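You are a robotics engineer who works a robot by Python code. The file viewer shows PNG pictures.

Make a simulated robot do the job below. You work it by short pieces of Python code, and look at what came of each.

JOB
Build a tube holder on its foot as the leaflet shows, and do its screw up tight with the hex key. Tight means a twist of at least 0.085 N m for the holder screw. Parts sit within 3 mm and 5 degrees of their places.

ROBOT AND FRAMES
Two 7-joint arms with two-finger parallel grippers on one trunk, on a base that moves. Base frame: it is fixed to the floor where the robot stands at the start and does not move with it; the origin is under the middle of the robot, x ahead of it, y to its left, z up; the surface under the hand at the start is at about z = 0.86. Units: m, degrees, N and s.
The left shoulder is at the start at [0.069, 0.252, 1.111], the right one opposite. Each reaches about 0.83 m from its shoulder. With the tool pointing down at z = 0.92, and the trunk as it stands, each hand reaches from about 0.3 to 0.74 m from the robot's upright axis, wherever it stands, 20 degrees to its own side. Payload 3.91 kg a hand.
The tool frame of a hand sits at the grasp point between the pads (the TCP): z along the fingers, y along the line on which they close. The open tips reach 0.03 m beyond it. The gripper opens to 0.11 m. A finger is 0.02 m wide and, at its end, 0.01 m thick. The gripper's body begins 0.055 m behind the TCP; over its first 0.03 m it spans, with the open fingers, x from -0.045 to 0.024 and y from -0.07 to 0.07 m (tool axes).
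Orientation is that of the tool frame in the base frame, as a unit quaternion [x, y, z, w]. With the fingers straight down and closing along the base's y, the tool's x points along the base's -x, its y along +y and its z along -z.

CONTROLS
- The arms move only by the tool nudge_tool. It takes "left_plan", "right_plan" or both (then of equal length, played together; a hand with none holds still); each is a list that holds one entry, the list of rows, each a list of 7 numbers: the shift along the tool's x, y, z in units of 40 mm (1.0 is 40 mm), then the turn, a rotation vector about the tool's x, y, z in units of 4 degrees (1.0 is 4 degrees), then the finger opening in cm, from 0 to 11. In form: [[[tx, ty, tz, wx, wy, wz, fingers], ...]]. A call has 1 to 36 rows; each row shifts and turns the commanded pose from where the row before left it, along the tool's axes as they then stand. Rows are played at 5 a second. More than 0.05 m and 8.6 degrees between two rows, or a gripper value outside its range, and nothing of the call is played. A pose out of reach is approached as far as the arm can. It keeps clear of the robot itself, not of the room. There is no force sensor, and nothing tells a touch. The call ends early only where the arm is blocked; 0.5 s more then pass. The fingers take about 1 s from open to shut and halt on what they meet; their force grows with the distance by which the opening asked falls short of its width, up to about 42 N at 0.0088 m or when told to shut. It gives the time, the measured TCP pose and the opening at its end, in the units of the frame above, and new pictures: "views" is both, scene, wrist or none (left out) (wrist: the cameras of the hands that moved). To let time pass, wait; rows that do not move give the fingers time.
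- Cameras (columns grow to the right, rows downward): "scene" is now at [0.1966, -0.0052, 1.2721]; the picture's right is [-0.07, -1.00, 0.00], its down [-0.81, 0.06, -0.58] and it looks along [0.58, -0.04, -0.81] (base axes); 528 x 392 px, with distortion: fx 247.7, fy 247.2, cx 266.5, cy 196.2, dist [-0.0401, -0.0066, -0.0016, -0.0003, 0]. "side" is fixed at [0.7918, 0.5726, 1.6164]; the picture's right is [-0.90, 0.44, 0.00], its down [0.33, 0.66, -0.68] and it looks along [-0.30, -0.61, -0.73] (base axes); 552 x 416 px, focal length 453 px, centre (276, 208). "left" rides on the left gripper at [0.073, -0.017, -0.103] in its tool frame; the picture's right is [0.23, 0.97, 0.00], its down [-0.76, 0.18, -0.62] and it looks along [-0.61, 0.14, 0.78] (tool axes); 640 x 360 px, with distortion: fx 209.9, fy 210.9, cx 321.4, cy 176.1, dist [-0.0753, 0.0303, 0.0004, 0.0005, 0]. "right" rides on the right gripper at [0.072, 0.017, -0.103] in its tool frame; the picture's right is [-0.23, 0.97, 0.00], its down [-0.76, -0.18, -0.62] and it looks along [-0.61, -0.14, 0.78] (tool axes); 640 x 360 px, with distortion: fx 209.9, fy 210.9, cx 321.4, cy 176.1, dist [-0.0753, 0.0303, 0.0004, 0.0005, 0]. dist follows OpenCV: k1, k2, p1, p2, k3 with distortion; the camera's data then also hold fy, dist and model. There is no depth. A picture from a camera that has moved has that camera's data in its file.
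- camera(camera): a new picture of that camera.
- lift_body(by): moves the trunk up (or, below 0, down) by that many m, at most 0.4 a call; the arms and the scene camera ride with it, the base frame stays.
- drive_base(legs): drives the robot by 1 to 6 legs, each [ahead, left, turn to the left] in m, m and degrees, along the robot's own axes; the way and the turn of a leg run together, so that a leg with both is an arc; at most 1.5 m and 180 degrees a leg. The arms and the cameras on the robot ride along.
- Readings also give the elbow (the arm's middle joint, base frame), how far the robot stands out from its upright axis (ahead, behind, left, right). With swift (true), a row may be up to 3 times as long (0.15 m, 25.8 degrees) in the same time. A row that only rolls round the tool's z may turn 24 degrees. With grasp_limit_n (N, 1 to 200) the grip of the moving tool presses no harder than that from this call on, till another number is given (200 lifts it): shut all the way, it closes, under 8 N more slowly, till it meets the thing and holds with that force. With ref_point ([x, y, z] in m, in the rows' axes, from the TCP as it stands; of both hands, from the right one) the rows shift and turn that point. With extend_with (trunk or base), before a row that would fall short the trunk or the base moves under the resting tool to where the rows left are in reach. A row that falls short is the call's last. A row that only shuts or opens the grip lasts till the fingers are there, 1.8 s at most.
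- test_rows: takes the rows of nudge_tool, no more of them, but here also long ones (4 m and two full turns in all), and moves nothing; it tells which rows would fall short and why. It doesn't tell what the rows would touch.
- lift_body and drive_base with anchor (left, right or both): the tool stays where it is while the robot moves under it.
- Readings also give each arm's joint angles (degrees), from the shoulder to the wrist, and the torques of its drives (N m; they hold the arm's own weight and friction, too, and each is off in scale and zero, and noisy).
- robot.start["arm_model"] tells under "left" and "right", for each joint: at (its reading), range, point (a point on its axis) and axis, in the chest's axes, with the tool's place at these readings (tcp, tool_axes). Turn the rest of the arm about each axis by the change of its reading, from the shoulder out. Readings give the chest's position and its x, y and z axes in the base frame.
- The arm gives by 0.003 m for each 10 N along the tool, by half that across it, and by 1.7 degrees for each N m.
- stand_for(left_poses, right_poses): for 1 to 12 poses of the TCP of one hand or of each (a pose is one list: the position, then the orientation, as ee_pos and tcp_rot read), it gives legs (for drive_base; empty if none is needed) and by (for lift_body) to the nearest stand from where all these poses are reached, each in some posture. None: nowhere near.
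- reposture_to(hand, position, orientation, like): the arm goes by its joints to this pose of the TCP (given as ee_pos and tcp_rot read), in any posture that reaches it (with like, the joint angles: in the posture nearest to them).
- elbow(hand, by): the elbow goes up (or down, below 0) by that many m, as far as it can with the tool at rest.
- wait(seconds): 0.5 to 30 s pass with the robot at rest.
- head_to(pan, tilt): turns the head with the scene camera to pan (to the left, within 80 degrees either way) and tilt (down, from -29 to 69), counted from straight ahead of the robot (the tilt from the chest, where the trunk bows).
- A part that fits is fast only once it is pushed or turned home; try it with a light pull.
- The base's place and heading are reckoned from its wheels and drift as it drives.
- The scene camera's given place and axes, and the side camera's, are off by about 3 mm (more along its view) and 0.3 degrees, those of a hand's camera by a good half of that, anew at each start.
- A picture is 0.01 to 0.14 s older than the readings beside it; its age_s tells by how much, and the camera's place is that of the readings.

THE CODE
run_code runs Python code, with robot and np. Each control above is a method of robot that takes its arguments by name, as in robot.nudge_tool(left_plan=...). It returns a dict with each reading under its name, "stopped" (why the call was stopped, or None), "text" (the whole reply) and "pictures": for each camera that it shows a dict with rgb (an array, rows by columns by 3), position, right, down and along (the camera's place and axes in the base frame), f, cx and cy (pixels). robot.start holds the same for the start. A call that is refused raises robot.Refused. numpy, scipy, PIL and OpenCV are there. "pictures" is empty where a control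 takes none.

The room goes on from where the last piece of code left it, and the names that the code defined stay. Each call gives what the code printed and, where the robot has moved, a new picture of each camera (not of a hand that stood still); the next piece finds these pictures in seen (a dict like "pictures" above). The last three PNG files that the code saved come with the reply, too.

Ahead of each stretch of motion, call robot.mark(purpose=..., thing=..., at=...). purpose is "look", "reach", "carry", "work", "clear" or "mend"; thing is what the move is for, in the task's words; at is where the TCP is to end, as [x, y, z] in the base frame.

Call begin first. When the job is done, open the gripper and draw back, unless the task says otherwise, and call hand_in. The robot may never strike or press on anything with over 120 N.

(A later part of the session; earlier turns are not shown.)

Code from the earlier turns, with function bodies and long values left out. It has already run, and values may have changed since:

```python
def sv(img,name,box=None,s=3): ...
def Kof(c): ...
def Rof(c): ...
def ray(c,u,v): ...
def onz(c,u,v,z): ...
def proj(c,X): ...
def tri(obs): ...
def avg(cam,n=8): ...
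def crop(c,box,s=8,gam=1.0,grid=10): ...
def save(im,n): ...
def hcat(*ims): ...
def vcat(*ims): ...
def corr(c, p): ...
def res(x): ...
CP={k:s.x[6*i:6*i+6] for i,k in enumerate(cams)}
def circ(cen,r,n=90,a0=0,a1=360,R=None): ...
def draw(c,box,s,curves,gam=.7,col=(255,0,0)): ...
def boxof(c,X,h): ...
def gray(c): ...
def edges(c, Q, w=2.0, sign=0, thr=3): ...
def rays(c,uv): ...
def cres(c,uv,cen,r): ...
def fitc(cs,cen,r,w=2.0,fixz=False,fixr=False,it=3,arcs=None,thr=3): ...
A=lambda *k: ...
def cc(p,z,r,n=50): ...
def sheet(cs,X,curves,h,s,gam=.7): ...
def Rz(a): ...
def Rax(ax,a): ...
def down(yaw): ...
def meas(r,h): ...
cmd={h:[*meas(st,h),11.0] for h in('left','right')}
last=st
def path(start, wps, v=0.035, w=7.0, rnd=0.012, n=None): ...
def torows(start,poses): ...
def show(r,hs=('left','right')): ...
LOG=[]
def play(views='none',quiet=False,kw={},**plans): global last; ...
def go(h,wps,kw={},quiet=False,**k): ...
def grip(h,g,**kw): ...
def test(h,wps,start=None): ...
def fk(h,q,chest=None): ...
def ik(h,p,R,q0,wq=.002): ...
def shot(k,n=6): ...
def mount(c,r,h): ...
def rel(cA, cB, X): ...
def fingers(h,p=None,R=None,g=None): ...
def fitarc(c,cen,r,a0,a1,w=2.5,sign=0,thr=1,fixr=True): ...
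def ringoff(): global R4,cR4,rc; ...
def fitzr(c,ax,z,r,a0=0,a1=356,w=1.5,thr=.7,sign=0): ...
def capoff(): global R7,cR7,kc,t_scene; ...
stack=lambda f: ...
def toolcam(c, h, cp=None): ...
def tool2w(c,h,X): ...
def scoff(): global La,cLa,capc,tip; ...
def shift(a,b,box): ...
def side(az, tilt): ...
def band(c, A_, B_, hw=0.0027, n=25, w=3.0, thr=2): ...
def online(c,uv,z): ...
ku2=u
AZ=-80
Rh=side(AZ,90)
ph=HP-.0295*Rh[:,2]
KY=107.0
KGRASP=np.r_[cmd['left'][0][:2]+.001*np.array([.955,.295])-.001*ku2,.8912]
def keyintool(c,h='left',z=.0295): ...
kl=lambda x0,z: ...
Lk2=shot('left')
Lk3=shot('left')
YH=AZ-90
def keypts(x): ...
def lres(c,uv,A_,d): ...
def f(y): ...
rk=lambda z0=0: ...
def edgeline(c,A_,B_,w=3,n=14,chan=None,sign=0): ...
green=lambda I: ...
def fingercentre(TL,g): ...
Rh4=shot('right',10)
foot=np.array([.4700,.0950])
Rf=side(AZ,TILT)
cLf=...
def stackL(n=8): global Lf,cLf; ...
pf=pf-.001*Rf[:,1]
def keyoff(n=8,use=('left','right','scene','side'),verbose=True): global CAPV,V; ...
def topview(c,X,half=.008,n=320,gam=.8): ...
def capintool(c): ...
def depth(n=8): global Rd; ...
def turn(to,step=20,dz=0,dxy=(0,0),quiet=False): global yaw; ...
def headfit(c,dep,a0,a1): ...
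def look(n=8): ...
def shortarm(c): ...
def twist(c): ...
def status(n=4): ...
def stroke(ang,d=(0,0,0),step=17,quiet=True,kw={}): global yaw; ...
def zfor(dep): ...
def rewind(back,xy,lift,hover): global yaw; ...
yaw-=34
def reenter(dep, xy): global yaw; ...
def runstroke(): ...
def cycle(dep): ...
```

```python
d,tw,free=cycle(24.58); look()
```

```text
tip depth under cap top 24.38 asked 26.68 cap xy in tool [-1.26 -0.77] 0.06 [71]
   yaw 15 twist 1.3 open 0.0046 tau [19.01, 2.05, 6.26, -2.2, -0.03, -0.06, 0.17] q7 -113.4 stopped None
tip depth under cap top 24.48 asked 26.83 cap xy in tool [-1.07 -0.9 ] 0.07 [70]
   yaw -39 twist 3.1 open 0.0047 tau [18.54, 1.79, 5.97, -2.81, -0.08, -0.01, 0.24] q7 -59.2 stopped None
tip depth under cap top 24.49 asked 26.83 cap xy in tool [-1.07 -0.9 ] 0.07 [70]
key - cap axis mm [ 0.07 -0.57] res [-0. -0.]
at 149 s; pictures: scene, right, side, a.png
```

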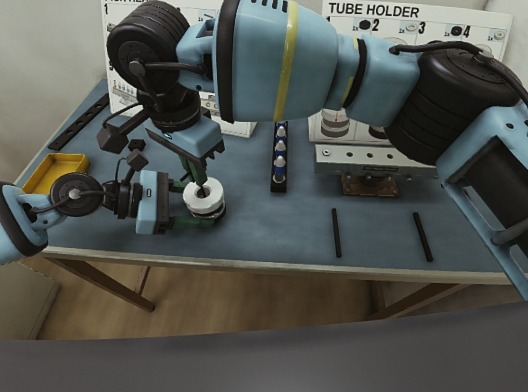

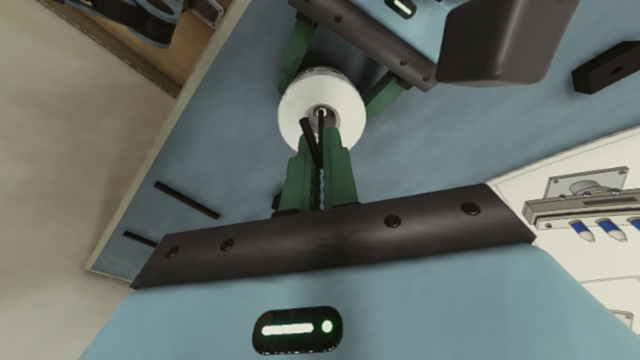

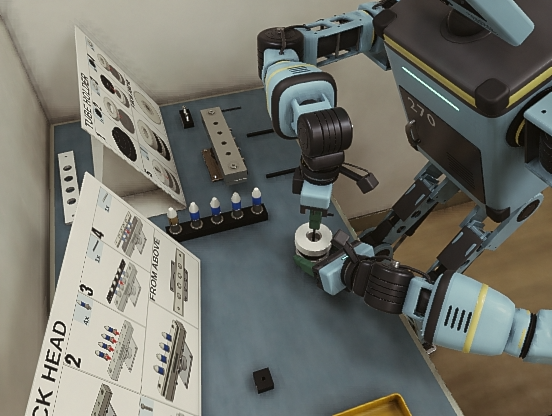

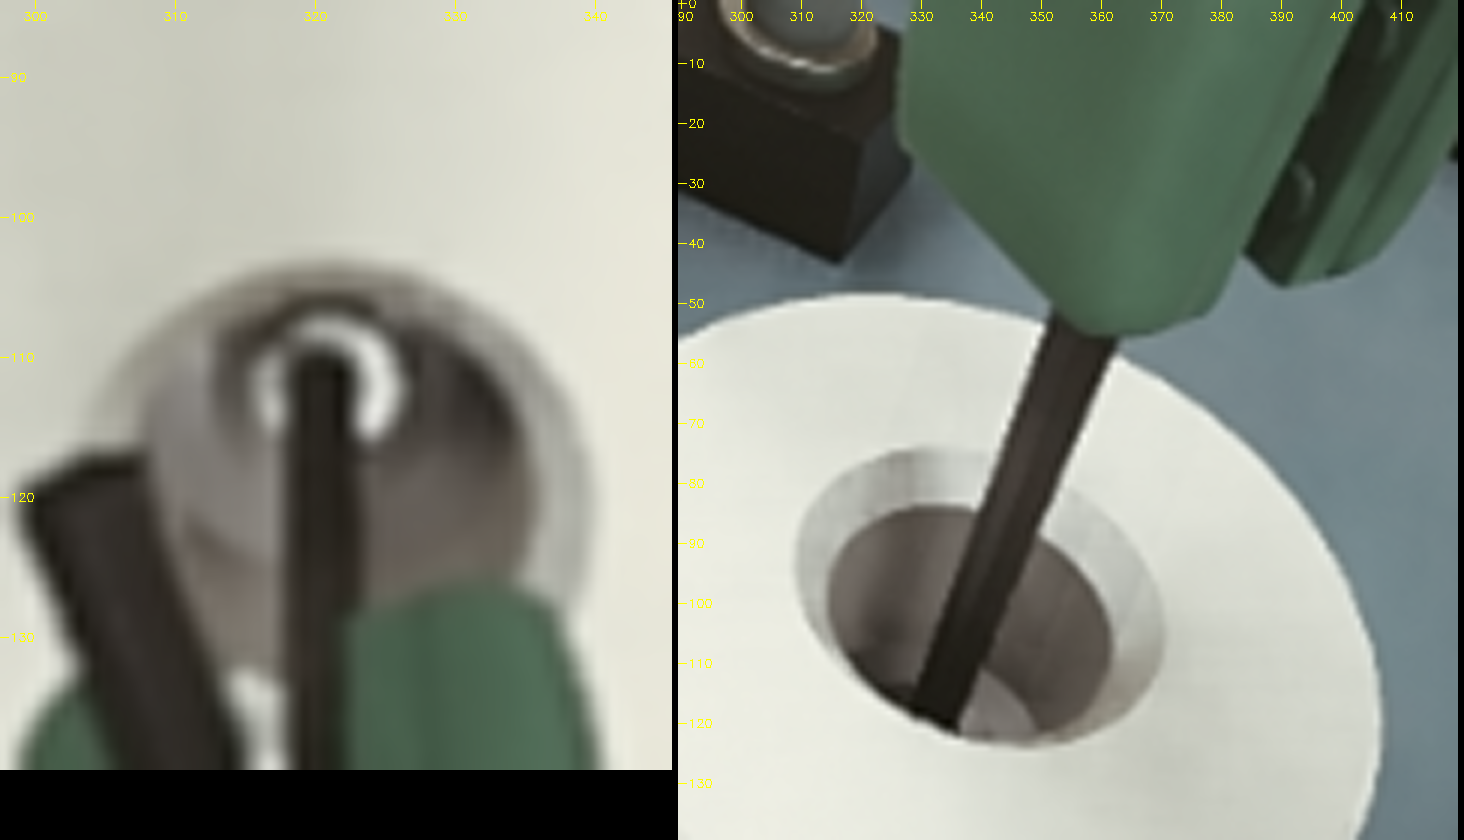

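```python
tq=[last['right_joint torques'][6]]
for i in range(4):
    r=robot.wait(seconds=.5); last=r; tq.append(r['right_joint torques'][6])
print(tq,np.mean(tq))
free_=[(x['clock'],x['right_joint torques'][6]) for x in LOG if 91<x['clock']<131.5 and abs(x['right_joint angles'][6]+148)>3]
print('free running',np.mean([b for a,b in free_]).round(3),np.std([b for a,b in free_]).round(3),len(free_))
rest=[x['right_joint torques'][6] for x in LOG if x['clock']<74]; print('unloaded',np.mean(rest).round(3),np.std(rest).round(3))
d,tw=status(8)
```

```text
[0.24, 0.23, 0.24, 0.17, 0.18] 0.21200000000000002
free running 0.073 0.045 22
unloaded 0.059 0.041
tip depth under cap top 24.56 asked 26.83 cap xy in tool [-1.1  -0.93] 0.09 [69]
   yaw -39 twist 3.2 open 0.0047 tau [18.77, 1.27, 6.18, -2.9, 0.07, 0.08, 0.18] q7 -59.1 stopped None
at 151 s; pictures: scene, side
```

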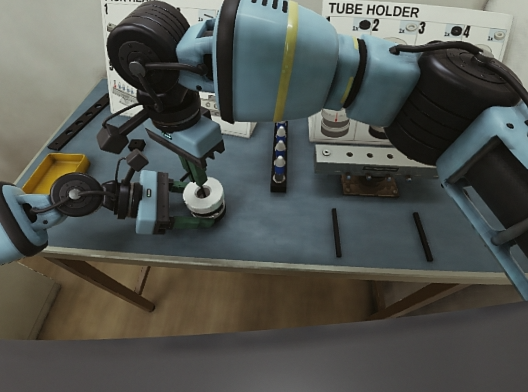

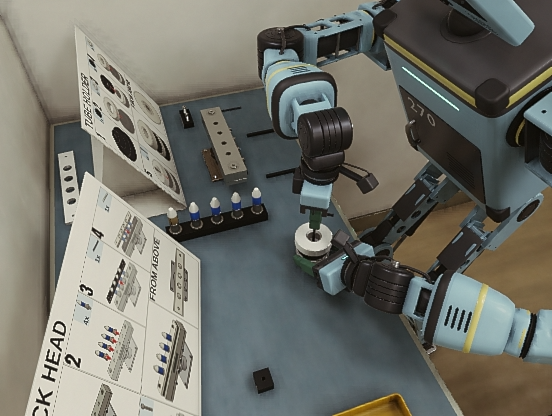

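```python
stroke(24,(0,.0001,0),step=8); d,tw=status(8)
tq=[last['right_joint torques'][6]]
for i in range(3):
    r=robot.wait(seconds=.5); last=r; tq.append(r['right_joint torques'][6])
print(tq,np.mean(tq)); look(); print(twist(Rd)); show(last)
```

```text
tip depth under cap top 24.56 asked 26.83 cap xy in tool [-1.12 -1.01] 0.09 [72]
   yaw -63 twist 4.7 open 0.0051 tau [18.59, 1.08, 5.99, -2.89, 0.09, 0.07, 0.25] q7 -35.2 stopped None
[0.25, 0.24, 0.25, 0.18] 0.22999999999999998
tip depth under cap top 24.62 asked 26.83 cap xy in tool [-1.11 -1.05] 0.09 [71]
key - cap axis mm [-0.01 -0.4 ] res [-0.  0.]
4.69549826395166
left pos [0.4658 0.1166 0.8875] err mm [-1.7 -0.   0. ] deg [-0.11 -0.17 -0.34] open 0.0673 q [88.4, 57.5, -81.4, 113.1, -63.7, 29.9, -54.8] tau [15.54, 3.28, 8.78, 1.37, 0.42, -0.93, -0.01]
right pos [0.4685 0.0952 0.988 ] err mm [-0.6  0.3  1.1] deg [ 0.2  -0.12 -0.18] open 0.0051 q [119.9, -3.2, -84.1, 78.3, -88.9, 95.9, -35.1] tau [18.85, 1.29, 6.2, -3.33, 0.15, 0.01, 0.18]
clock 154.2 stopped None chest [0.0474, 0.001, 1.138]
at 154 s; pictures: scene, right, side, a.png
```

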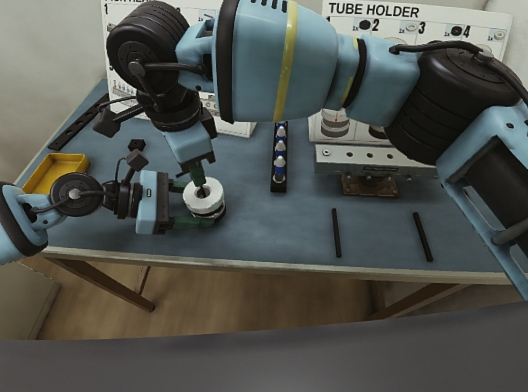

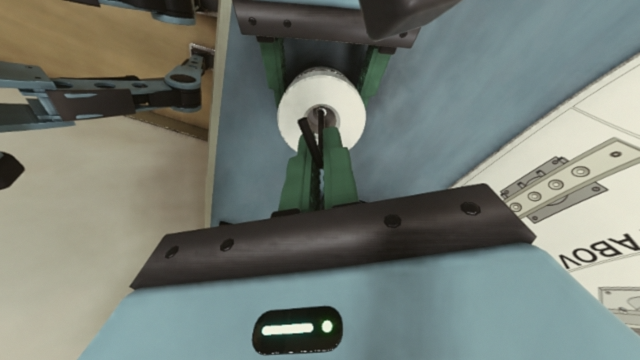

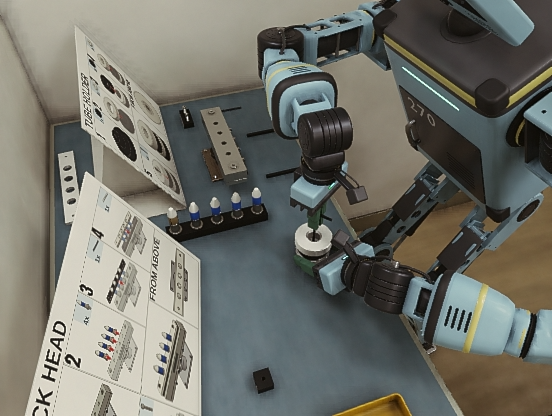

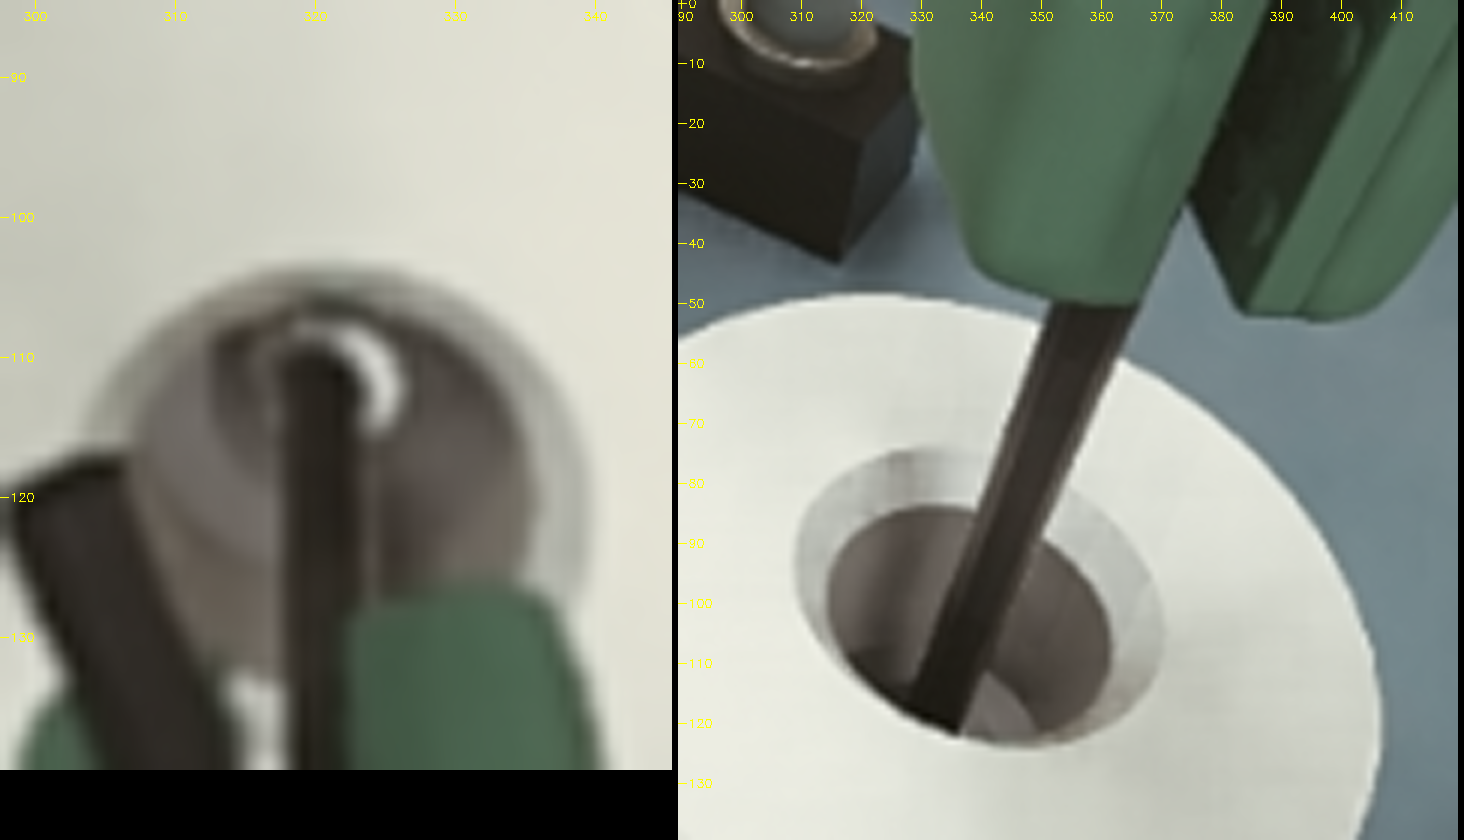

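```python
stroke(40,(0,0,0),step=8,kw=dict(grasp_limit_n=28)); d,tw=status(8)
tq=[last['right_joint torques'][6]]
for i in range(2):
    r=robot.wait(seconds=.5); last=r; tq.append(r['right_joint torques'][6])
print(tq,np.mean(tq)); look(); print(twist(Rd)); show(last)
```

```text
tip depth under cap top 24.70 asked 26.83 cap xy in tool [-0.9  -1.36] 0.07 [69]
   yaw -103 twist 5.0 open 0.005 tau [19.18, 1.32, 5.91, -2.66, 0.41, -0.06, 0.37] q7 4.8 stopped None
[0.37, 0.38, 0.31] 0.35333333333333333
tip depth under cap top 24.68 asked 26.83 cap xy in tool [-0.91 -1.34] 0.09 [69]
key - cap axis mm [-0.02 -0.71] res [0. 0.]
4.976789139259049
left pos [0.4656 0.1166 0.8875] err mm [-1.9 -0.   0. ] deg [-0.07 -0.07 -0.5 ] open 0.0673 q [88.4, 57.5, -81.3, 113.1, -63.6, 30.1, -55.0] tau [15.9, 2.99, 9.19, 1.37, 0.49, -0.99, 0.16]
right pos [0.4684 0.0951 0.988 ] err mm [-0.7  0.2  1.1] deg [ 0.12 -0.34  0.09] open 0.005 q [120.1, -3.1, -84.4, 78.6, -89.0, 95.6, 4.8] tau [18.62, 1.32, 6.1, -2.87, 0.3, -0.03, 0.31]
clock 156.6 stopped None chest [0.0474, 0.001, 1.138]
at 157 s; pictures: scene, right, side, a.png
```

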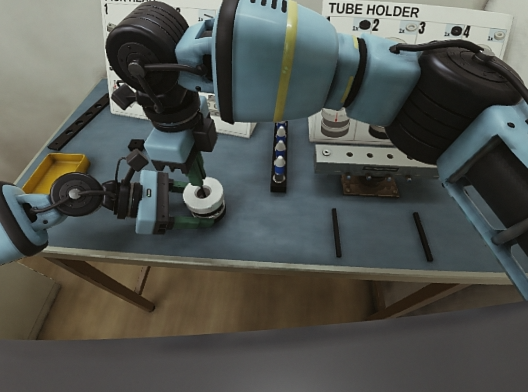

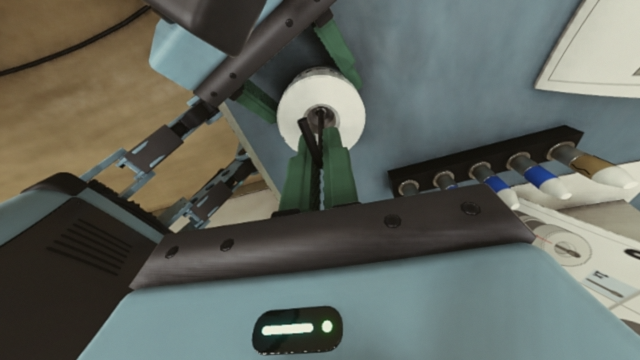

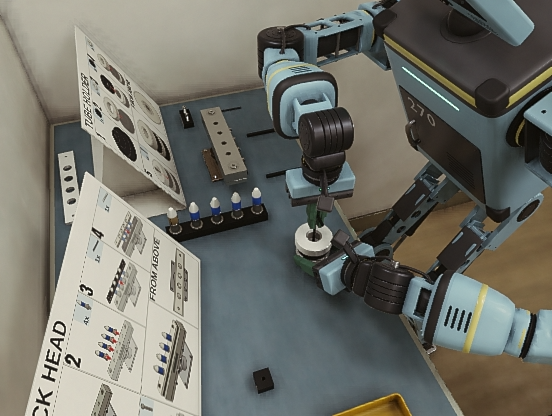

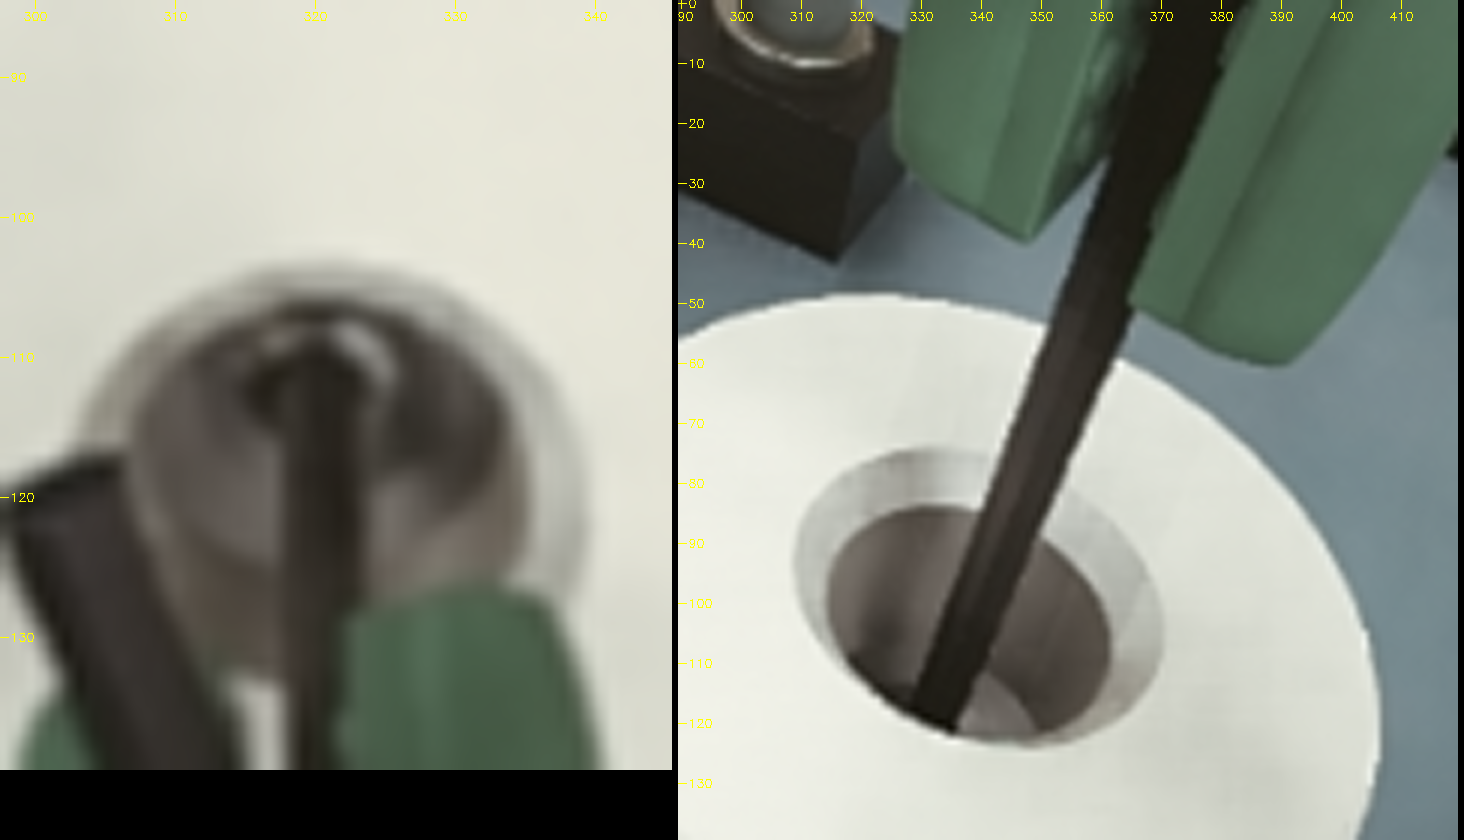

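```python
robot.mark(purpose='clear',thing='hex key out of the holder screw',at=[.4691,.0949,1.03])
p=cmd['right'][0]; yaw+=7
r=play(right=[[p+[0,0,.001],down(yaw-3),0],[p+[0,0,.002],down(yaw),0]]+[[p+[0,0,d],down(yaw),0] for d in(.005,.011,.022,.035,.043)])
Rz1=shot('right',12); print('twist',twist(Rz1)); cz=corr(Rz1,CP['right'])
x=stackL(12)
xr,e,m=fitc([cz],np.r_[foot+[.001,.0005],.926],.037,fixr=True,w=4)
save(hcat(crop(Rz1,(298,80,346,135),14,.8),draw(cLf,(250,35,420,215),5,[q+[0,0,x[2]-.924] for q in stack(x[:2])],.8)),'a.png')
for dep in(.020,.022): print(dep,headfit(cz,dep,0,356))
```

```text
right pos [0.4683 0.0954 1.0319] err mm [-0.8  0.5  2. ] deg [ 0.  0. -0.] open 0.0046 q [123.8, -4.0, -81.4, 76.3, -85.8, 99.4, -2.9] tau [20.41, 1.77, 6.64, -3.63, -0.08, -0.05, 0.07]
clock 158.4 stopped None chest [0.0475, 0.0011, 1.138]
twist 0.620651752127171
cap [471.32  96.1  923.    37.  ] 0.13 [87] TCP by camera [467.4 117.7 886.9] foot axis in tool [-3.8 -0.1 26.8]
0.02 (array([-0.17,  0.22]), np.float64(4.91), 0.07, 57, array([0.0229, 0.0691, 0.2081]))
0.022 (array([-0.38, -0.38]), np.float64(4.96), 0.07, 57, array([0.0229, 0.0691, 0.2081]))
at 158 s; pictures: scene, right, side, a.png
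```

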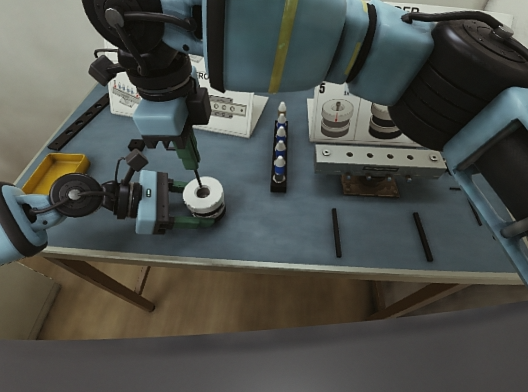

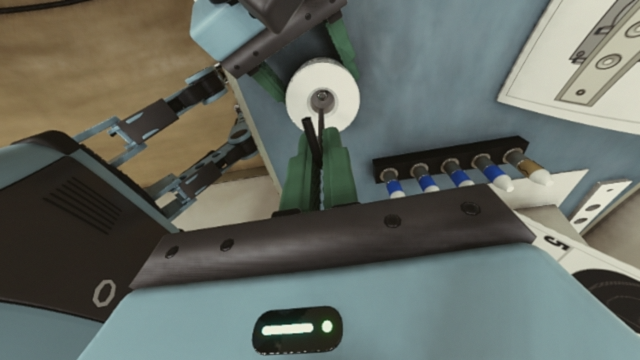

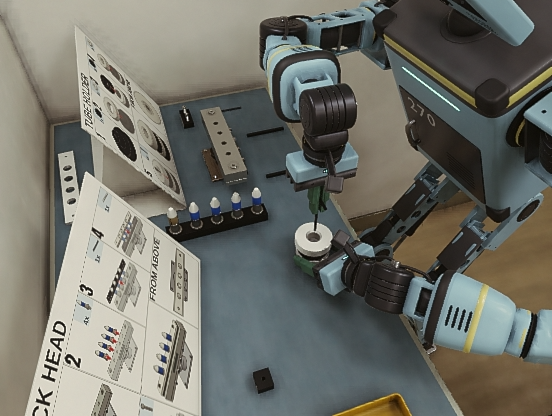

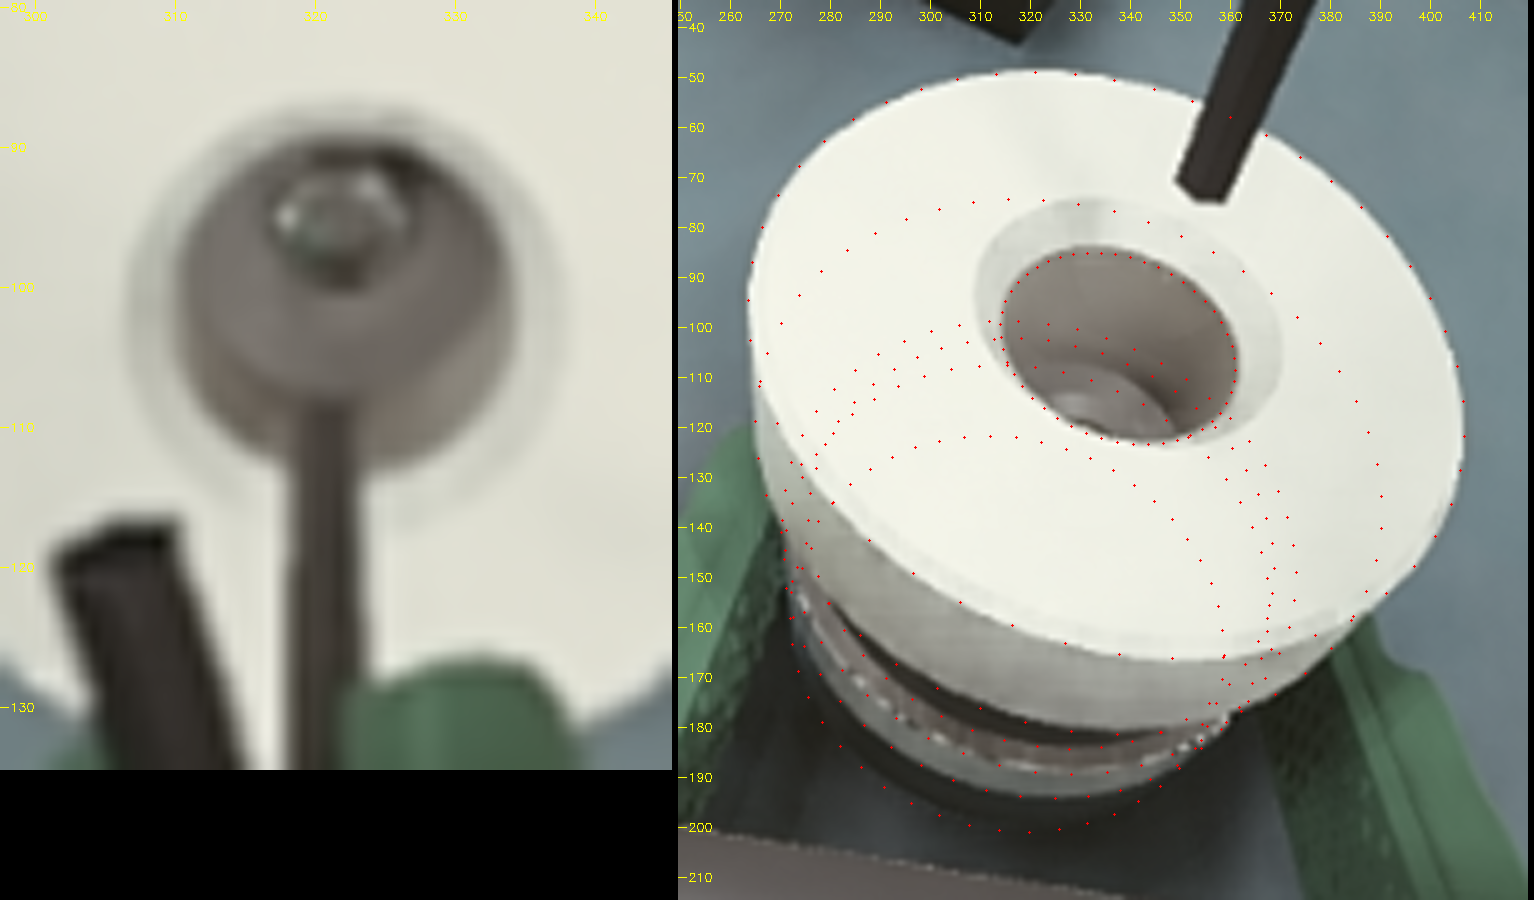

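```python
robot.mark(purpose='clear',thing='foot of the tube holder',at=list(pf-.06*Rf[:,2]))
r=grip('left',8.8)
n=16
pre_h=ph-.03*Rh[:,2]
pl=path(cmd['left'],[(pf-.062*Rf[:,2],Rf,8.8),(np.r_[(ph-.045*Rh[:,2])[:2],.965],side(AZ,78),6.),(pre_h,Rh,2.8)],n=n,v=.015,w=5,rnd=.008)
pr=path(cmd['right'],[([.4697,.1141,1.069],down(YH+.2),0)],n=n,v=.03,w=8)
rl,rr_=np.array(torows(cmd['left'],pl)),np.array(torows(cmd['right'],pr))
print([ (np.linalg.norm(x[:,:3],axis=1).max()*40,np.linalg.norm(x[:,3:6],axis=1).max()*4) for x in(rl,rr_)])
# gap between the left camera and the right hand's body along the way
print([round(float(b[0][2]+.055-(a[0]+a[1]@np.array([.073,-.017,-.103]))[2]),3) for a,b in zip(pl,pr)])
t=robot.test_rows(left_plan=[rl.tolist()],right_plan=[rr_.tolist()]); print(t['text'])
if t['text'].strip()=='every row is in reach':
    robot.mark(purpose='reach',thing='hex key in the right hand',at=list(ph))
    r=play(left=pl,right=pr)
    Lb=shot('left',8); Rb=shot('right',8); TL=toolcam(Lb,'left')
    b=band(TL,np.array([-.026,0,.061]),np.array([.02,0,.061]),w=4); Q=online(TL,b[:,:2],.061); print('key y',(Q[:,1]*1000).round(1),b[:,2].round(1))
    save(hcat(draw(TL,(280,20,390,190),6,kl(.0643,.061),.8),crop(Rb,(270,80,370,190),9,.8)),'a.png')
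```

```text
left pos [0.4662 0.117  0.8877] err mm [-1.3  0.4  0.2] deg [-0.04 -0.21  0.06] open 0.0882 q [88.5, 57.6, -81.6, 113.3, -64.1, 29.5, -54.3] tau [13.93, 2.58, 8.56, 1.43, 0.47, -0.55, -0.07]
clock 159.0 stopped None chest [0.0474, 0.001, 1.138]
[(np.float64(10.85392176340168), np.float64(3.3613771812762456)), (np.float64(3.0271381364366294), np.float64(5.125000001913566))]
[0.084, 0.081, 0.079, 0.077, 0.074, 0.072, 0.068, 0.065, 0.062, 0.059, 0.056, 0.053, 0.051, 0.048, 0.047, 0.046]
every row is in reach
left pos [0.4602 0.1735 1.0071] err mm [ 0.5 -0.1  2.1] deg [-0.11 -0.01  0.21] open 0.0283 q [69.3, 66.6, -54.2, 114.8, -17.7, 37.2, -92.5] tau [12.18, 6.22, 8.52, 1.86, 0.77, -0.11, -0.14]
right pos [0.4698 0.1141 1.0715] err mm [0.1 0.  2.5] deg [-0.12  0.1  -0.22] open 0.0046 q [130.1, -8.0, -82.3, 69.1, -80.3, 99.8, 68.9] tau [20.15, 2.92, 6.45, -3.71, -0.03, -0.02, -0.02]
clock 162.5 stopped None chest [0.0475, 0.001, 1.1377]
key y [ 0.4  0.4  0.4  0.4  0.5  0.5  0.5  0.5  0.5  0.5  0.6  0.8  0.9  0.9
  0.9  0.9  0.9  1.   1.   1.1 -1.4  0.9  0.6  1.   0.8] [4.9 5.3 5.3 5.3 5.3 5.3 5.3 5.2 5.2 5.2 5.2 4.7 4.6 4.5 4.5 4.2 4.2 4.
 3.8 4.  9.  5.3 4.8 4.7 5.5]
at 163 s; pictures: scene, right, left, side, a.png
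```

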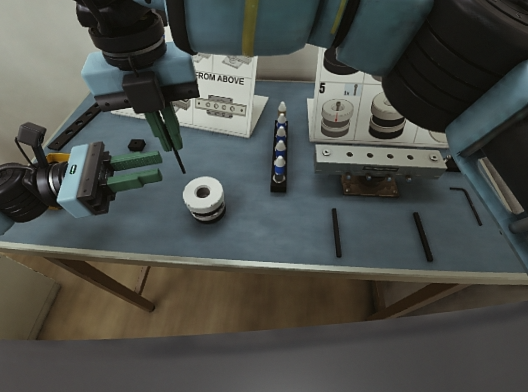

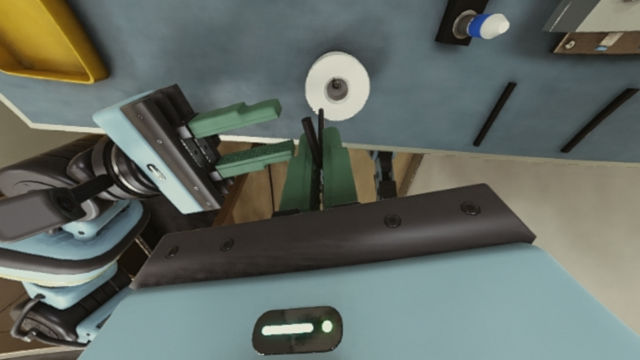

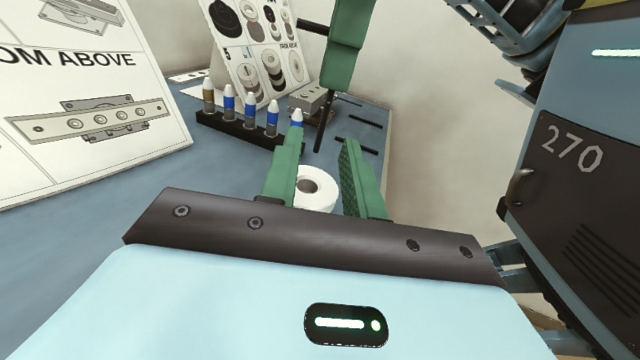

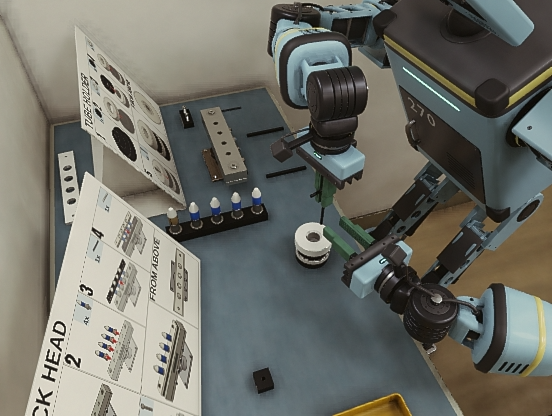

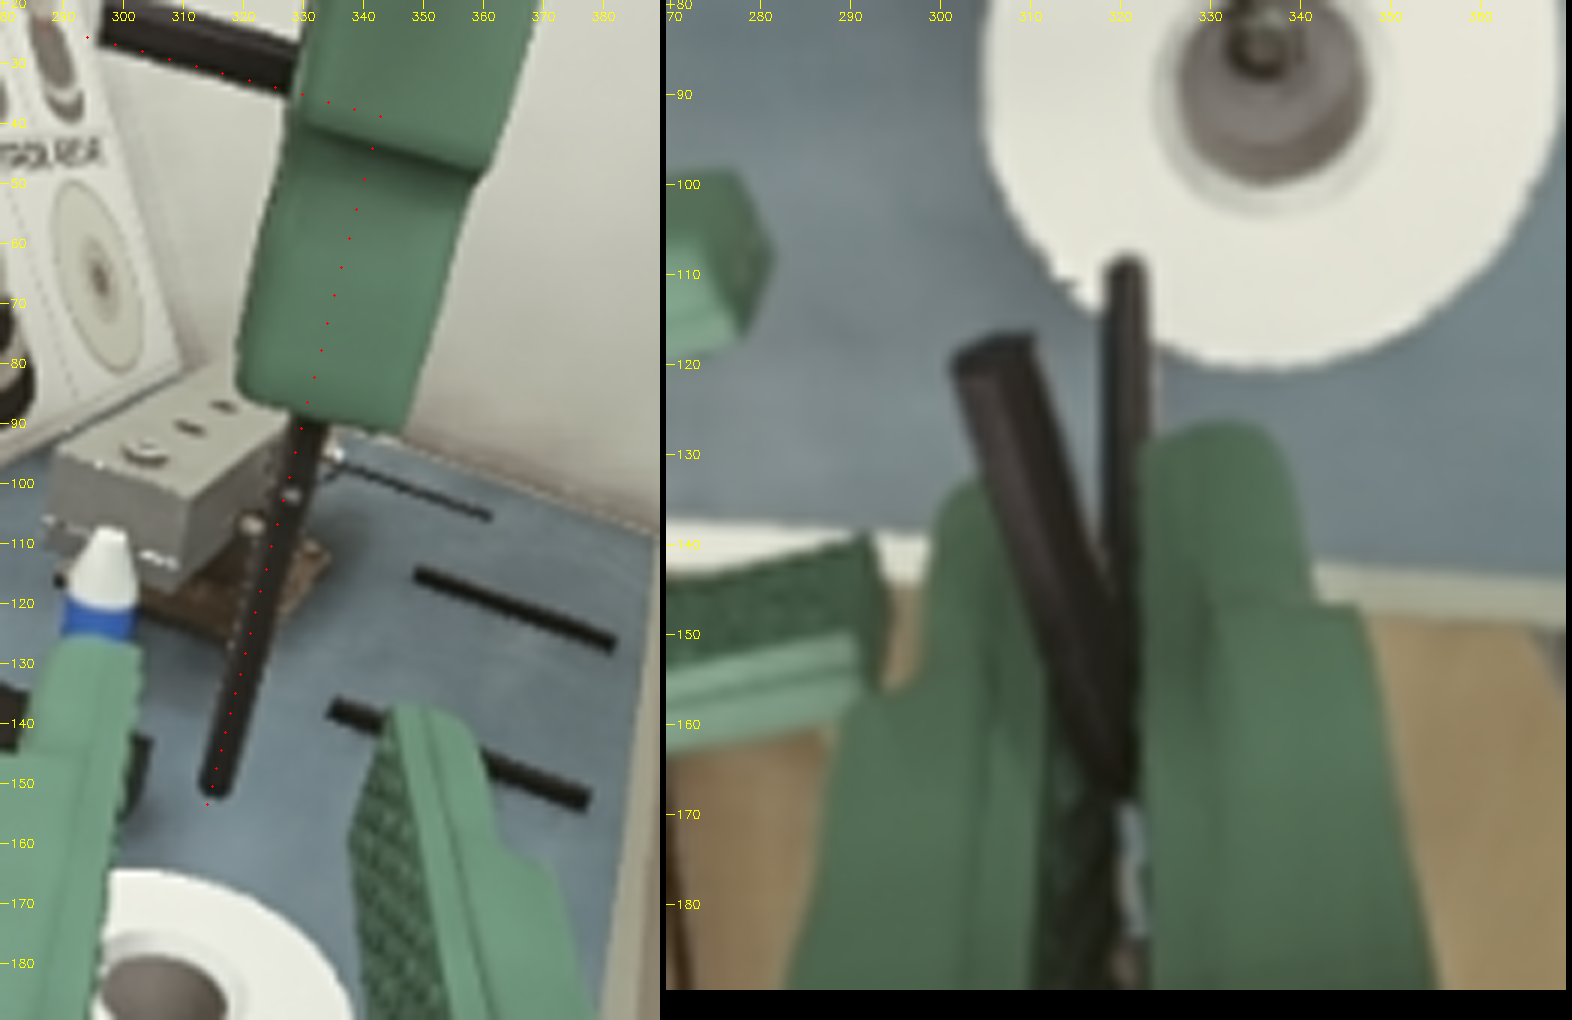

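```python
ph2=pre_h+.0325*Rh[:,2]+.0003*Rh[:,1]
r=go('left',[(ph2,Rh,2.36)],v=.014)
Lb2=shot('left',8); Rb2=shot('right',8)
pl_,Rl_=meas(last,'left'); pr_,Rr_=meas(last,'right'); print(Rl_.T@(pr_-pl_)*1000)
TL=toolcam(Lb2,'left'); b=band(TL,np.array([-.024,0,.03]),np.array([.012,0,.03]),w=3); Q=online(TL,b[:,:2],.03); print('key y',(Q[:,1]*1000).round(1))
save(hcat(crop(Rh4,(285,85,345,150),11,.8),crop(Rb2,(285,85,345,150),11,.8)),'a.png')
```

```text
left pos [0.4657 0.1409 1.0067] err mm [ 0.7 -0.6  1.7] deg [-0.11 -0.01 -0.02] open 0.0236 q [74.1, 63.0, -57.0, 116.6, -22.1, 32.2, -87.4] tau [13.12, 5.87, 8.41, 1.96, 0.59, -0.17, -0.1]
clock 163.9 stopped None chest [0.0501, -0.0005, 1.1275]
[64.74573153  0.52135664 27.25139328]
key y [-0.5 -0.5 -0.5 -0.4 -0.5 -0.4 -0.4 -0.4 -0.4 -0.4 -0.4 -0.4 -0.4 -0.4
 -0.3 -0.3 -0.3 -0.2 -0.2 -0.1 -0.1 -0.1 -0.2 -0.1 -0. ]
at 164 s; pictures: scene, left, side, a.png
```

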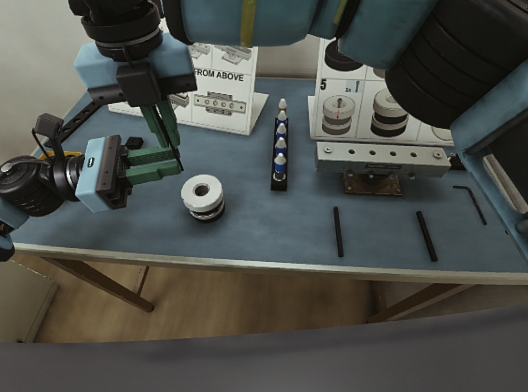

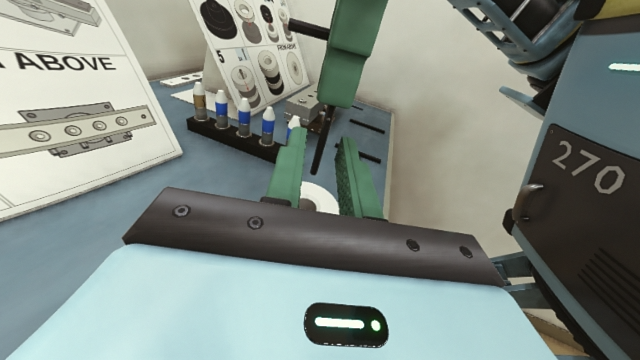

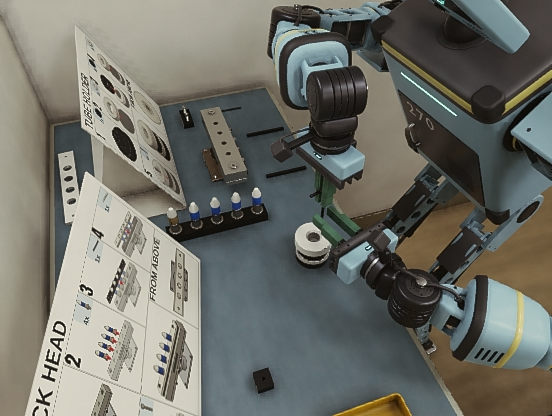

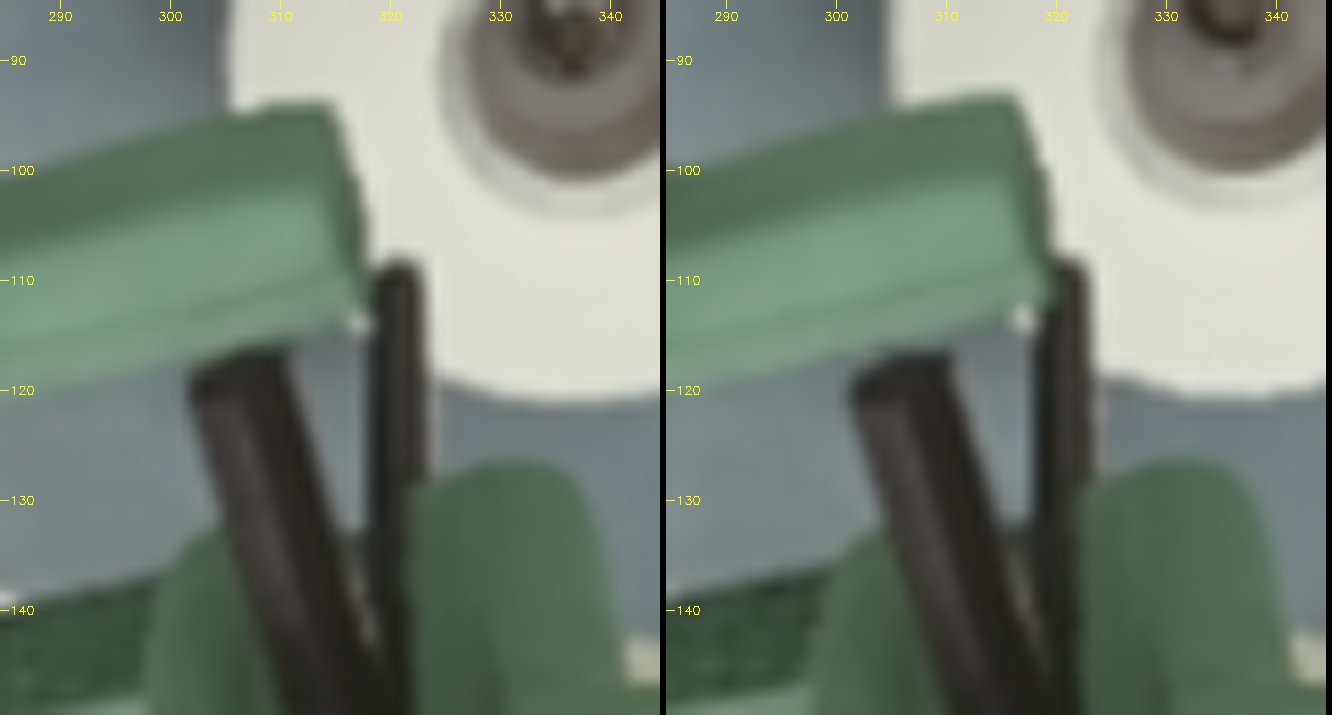

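```python
r=grip('left',0,grasp_limit_n=30)
if .0035<last['left_gripper_width']<.0065:
    robot.mark(purpose='clear',thing='hex key, now in the left hand',at=[.44,-.10,1.13])
    r=grip('right',2.6)
    p=cmd['right'][0]
    wp=[(p+[0,0,.052],down(YH+.2),3.),([.45,-.02,1.135],down(-130),7.),([.43,-.14,1.13],down(-90),11.)]
    t=test('right',wp)
    if t['text'].strip()=='every row is in reach': r=go('right',wp,v=.035,w=8,rnd=.008)
    Lb3=shot('left',8); T=toolcam(Lb3,'left')
    save(hcat(draw(toolcam(Lk3,'left'),(270,0,370,190),5,kl(.0643,.0295),.8),draw(T,(270,0,370,190),5,kl(.0643,.0295),.8)),'a.png')
```

```text
left pos [0.4656 0.1411 1.0067] err mm [ 0.6 -0.4  1.7] deg [-0.12  0.1   0.33] open 0.0047 q [74.1, 63.1, -57.0, 116.7, -22.1, 32.0, -87.3] tau [13.28, 4.81, 7.98, 2.3, 0.56, 0.15, -0.08]
clock 165.5 stopped None chest [0.0501, -0.0005, 1.1275]
right pos [0.4698 0.114  1.0714] err mm [ 0.1 -0.1  2.4] deg [ 0.09  0.24 -0.1 ] open 0.0258 q [131.9, -8.2, -81.8, 68.6, -79.3, 100.6, 68.7] tau [20.42, 3.38, 6.4, -3.67, 0.01, -0.09, 0.07]
clock 166.3 stopped None chest [0.0501, -0.0005, 1.1275]
every row is in reach
right pos [ 0.43   -0.1385  1.1312] err mm [0.  1.5 1.2] deg [ 0.08  0.24 -0.16] open 0.1074 q [141.8, 34.8, -81.1, 106.1, -64.9, 105.1, -13.6] tau [17.77, -0.04, 5.83, -5.41, -0.09, 0.0, 0.06]
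clock 169.4 stopped None chest [0.0515, 0.0002, 1.1213]
at 169 s; pictures: scene, right, left, side, a.png
```

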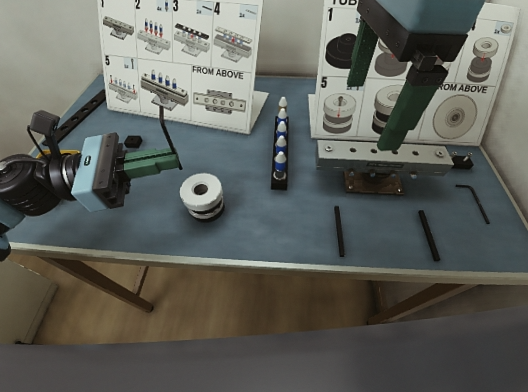

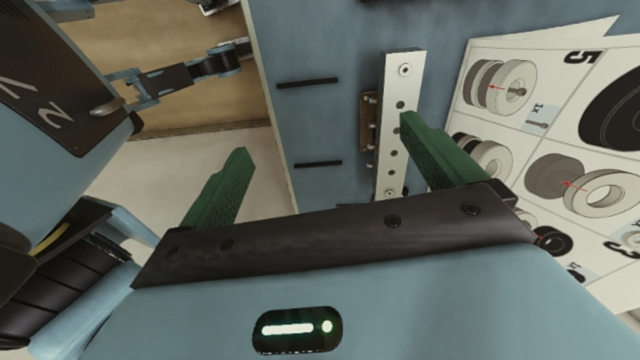

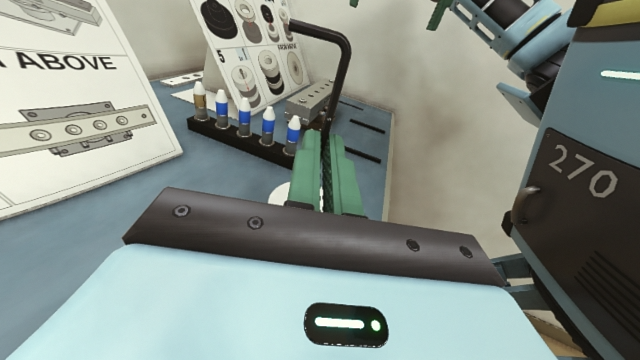

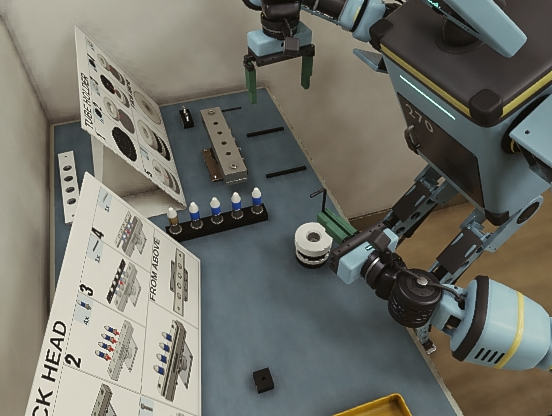

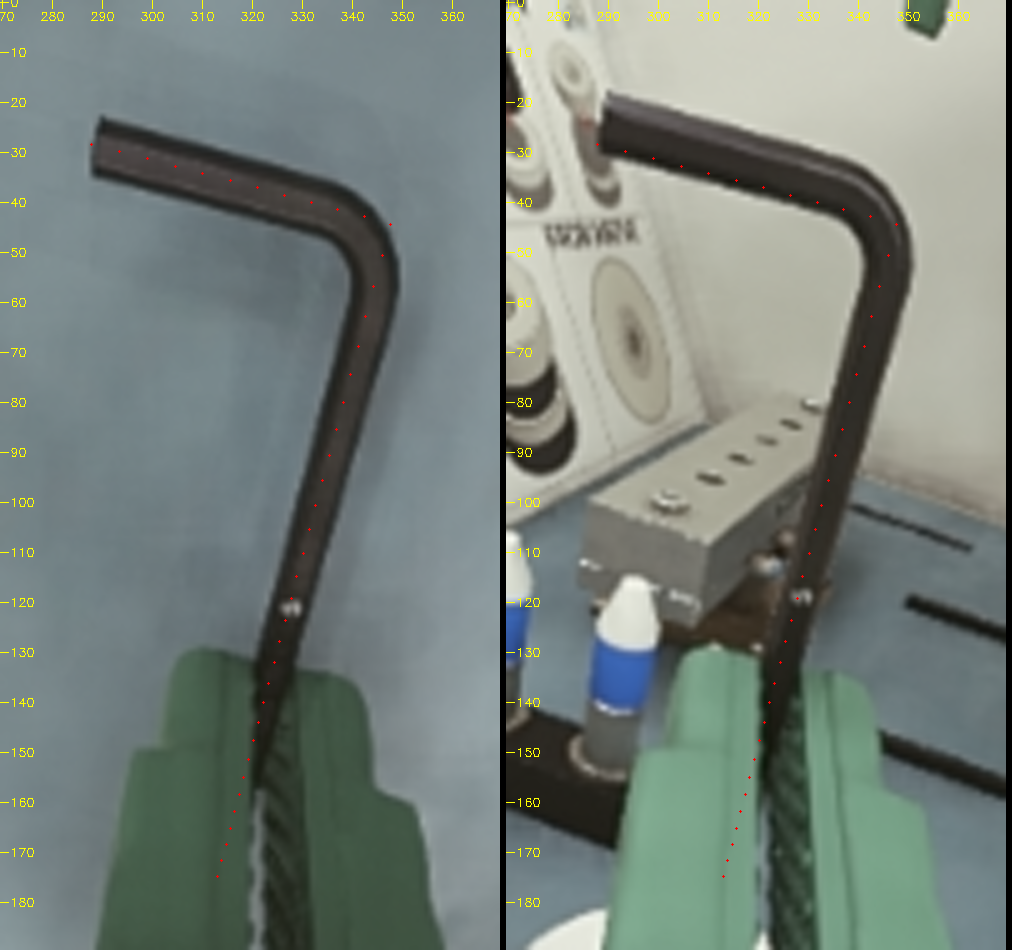

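```python
put=KGRASP+np.r_[-.002*ku2,-.0005]
wp=[(np.r_[put[:2]+[-.004,-.02],.965],side(-76,25),0),(put+[0,0,.03],down(KY),0),(put,down(KY),0)]
t=test('left',wp)
if t['text'].strip()=='every row is in reach':
    robot.mark(purpose='carry',thing='hex key back to its place on the table',at=list(put))
    r=go('left',wp,v=.018,w=6.5,rnd=.005)
    Lp=shot('left',6); save(hcat(crop(Lk2,(270,0,370,190),5,.8),crop(Lp,(270,0,370,190),5,.8)),'a.png')
```

```text
every row is in reach
left pos [0.4984 0.2744 0.8929] err mm [-0.5 -1.   2.2] deg [-0.07 -0.09  0.25] open 0.0047 q [116.2, 53.7, -91.6, 106.6, -92.6, 86.7, -19.7] tau [16.84, 0.17, 7.92, -0.52, -0.04, -0.19, -0.02]
clock 173.4 stopped None chest [0.0524, 0.0011, 1.1208]
at 173 s; pictures: scene, left, side, a.png
```

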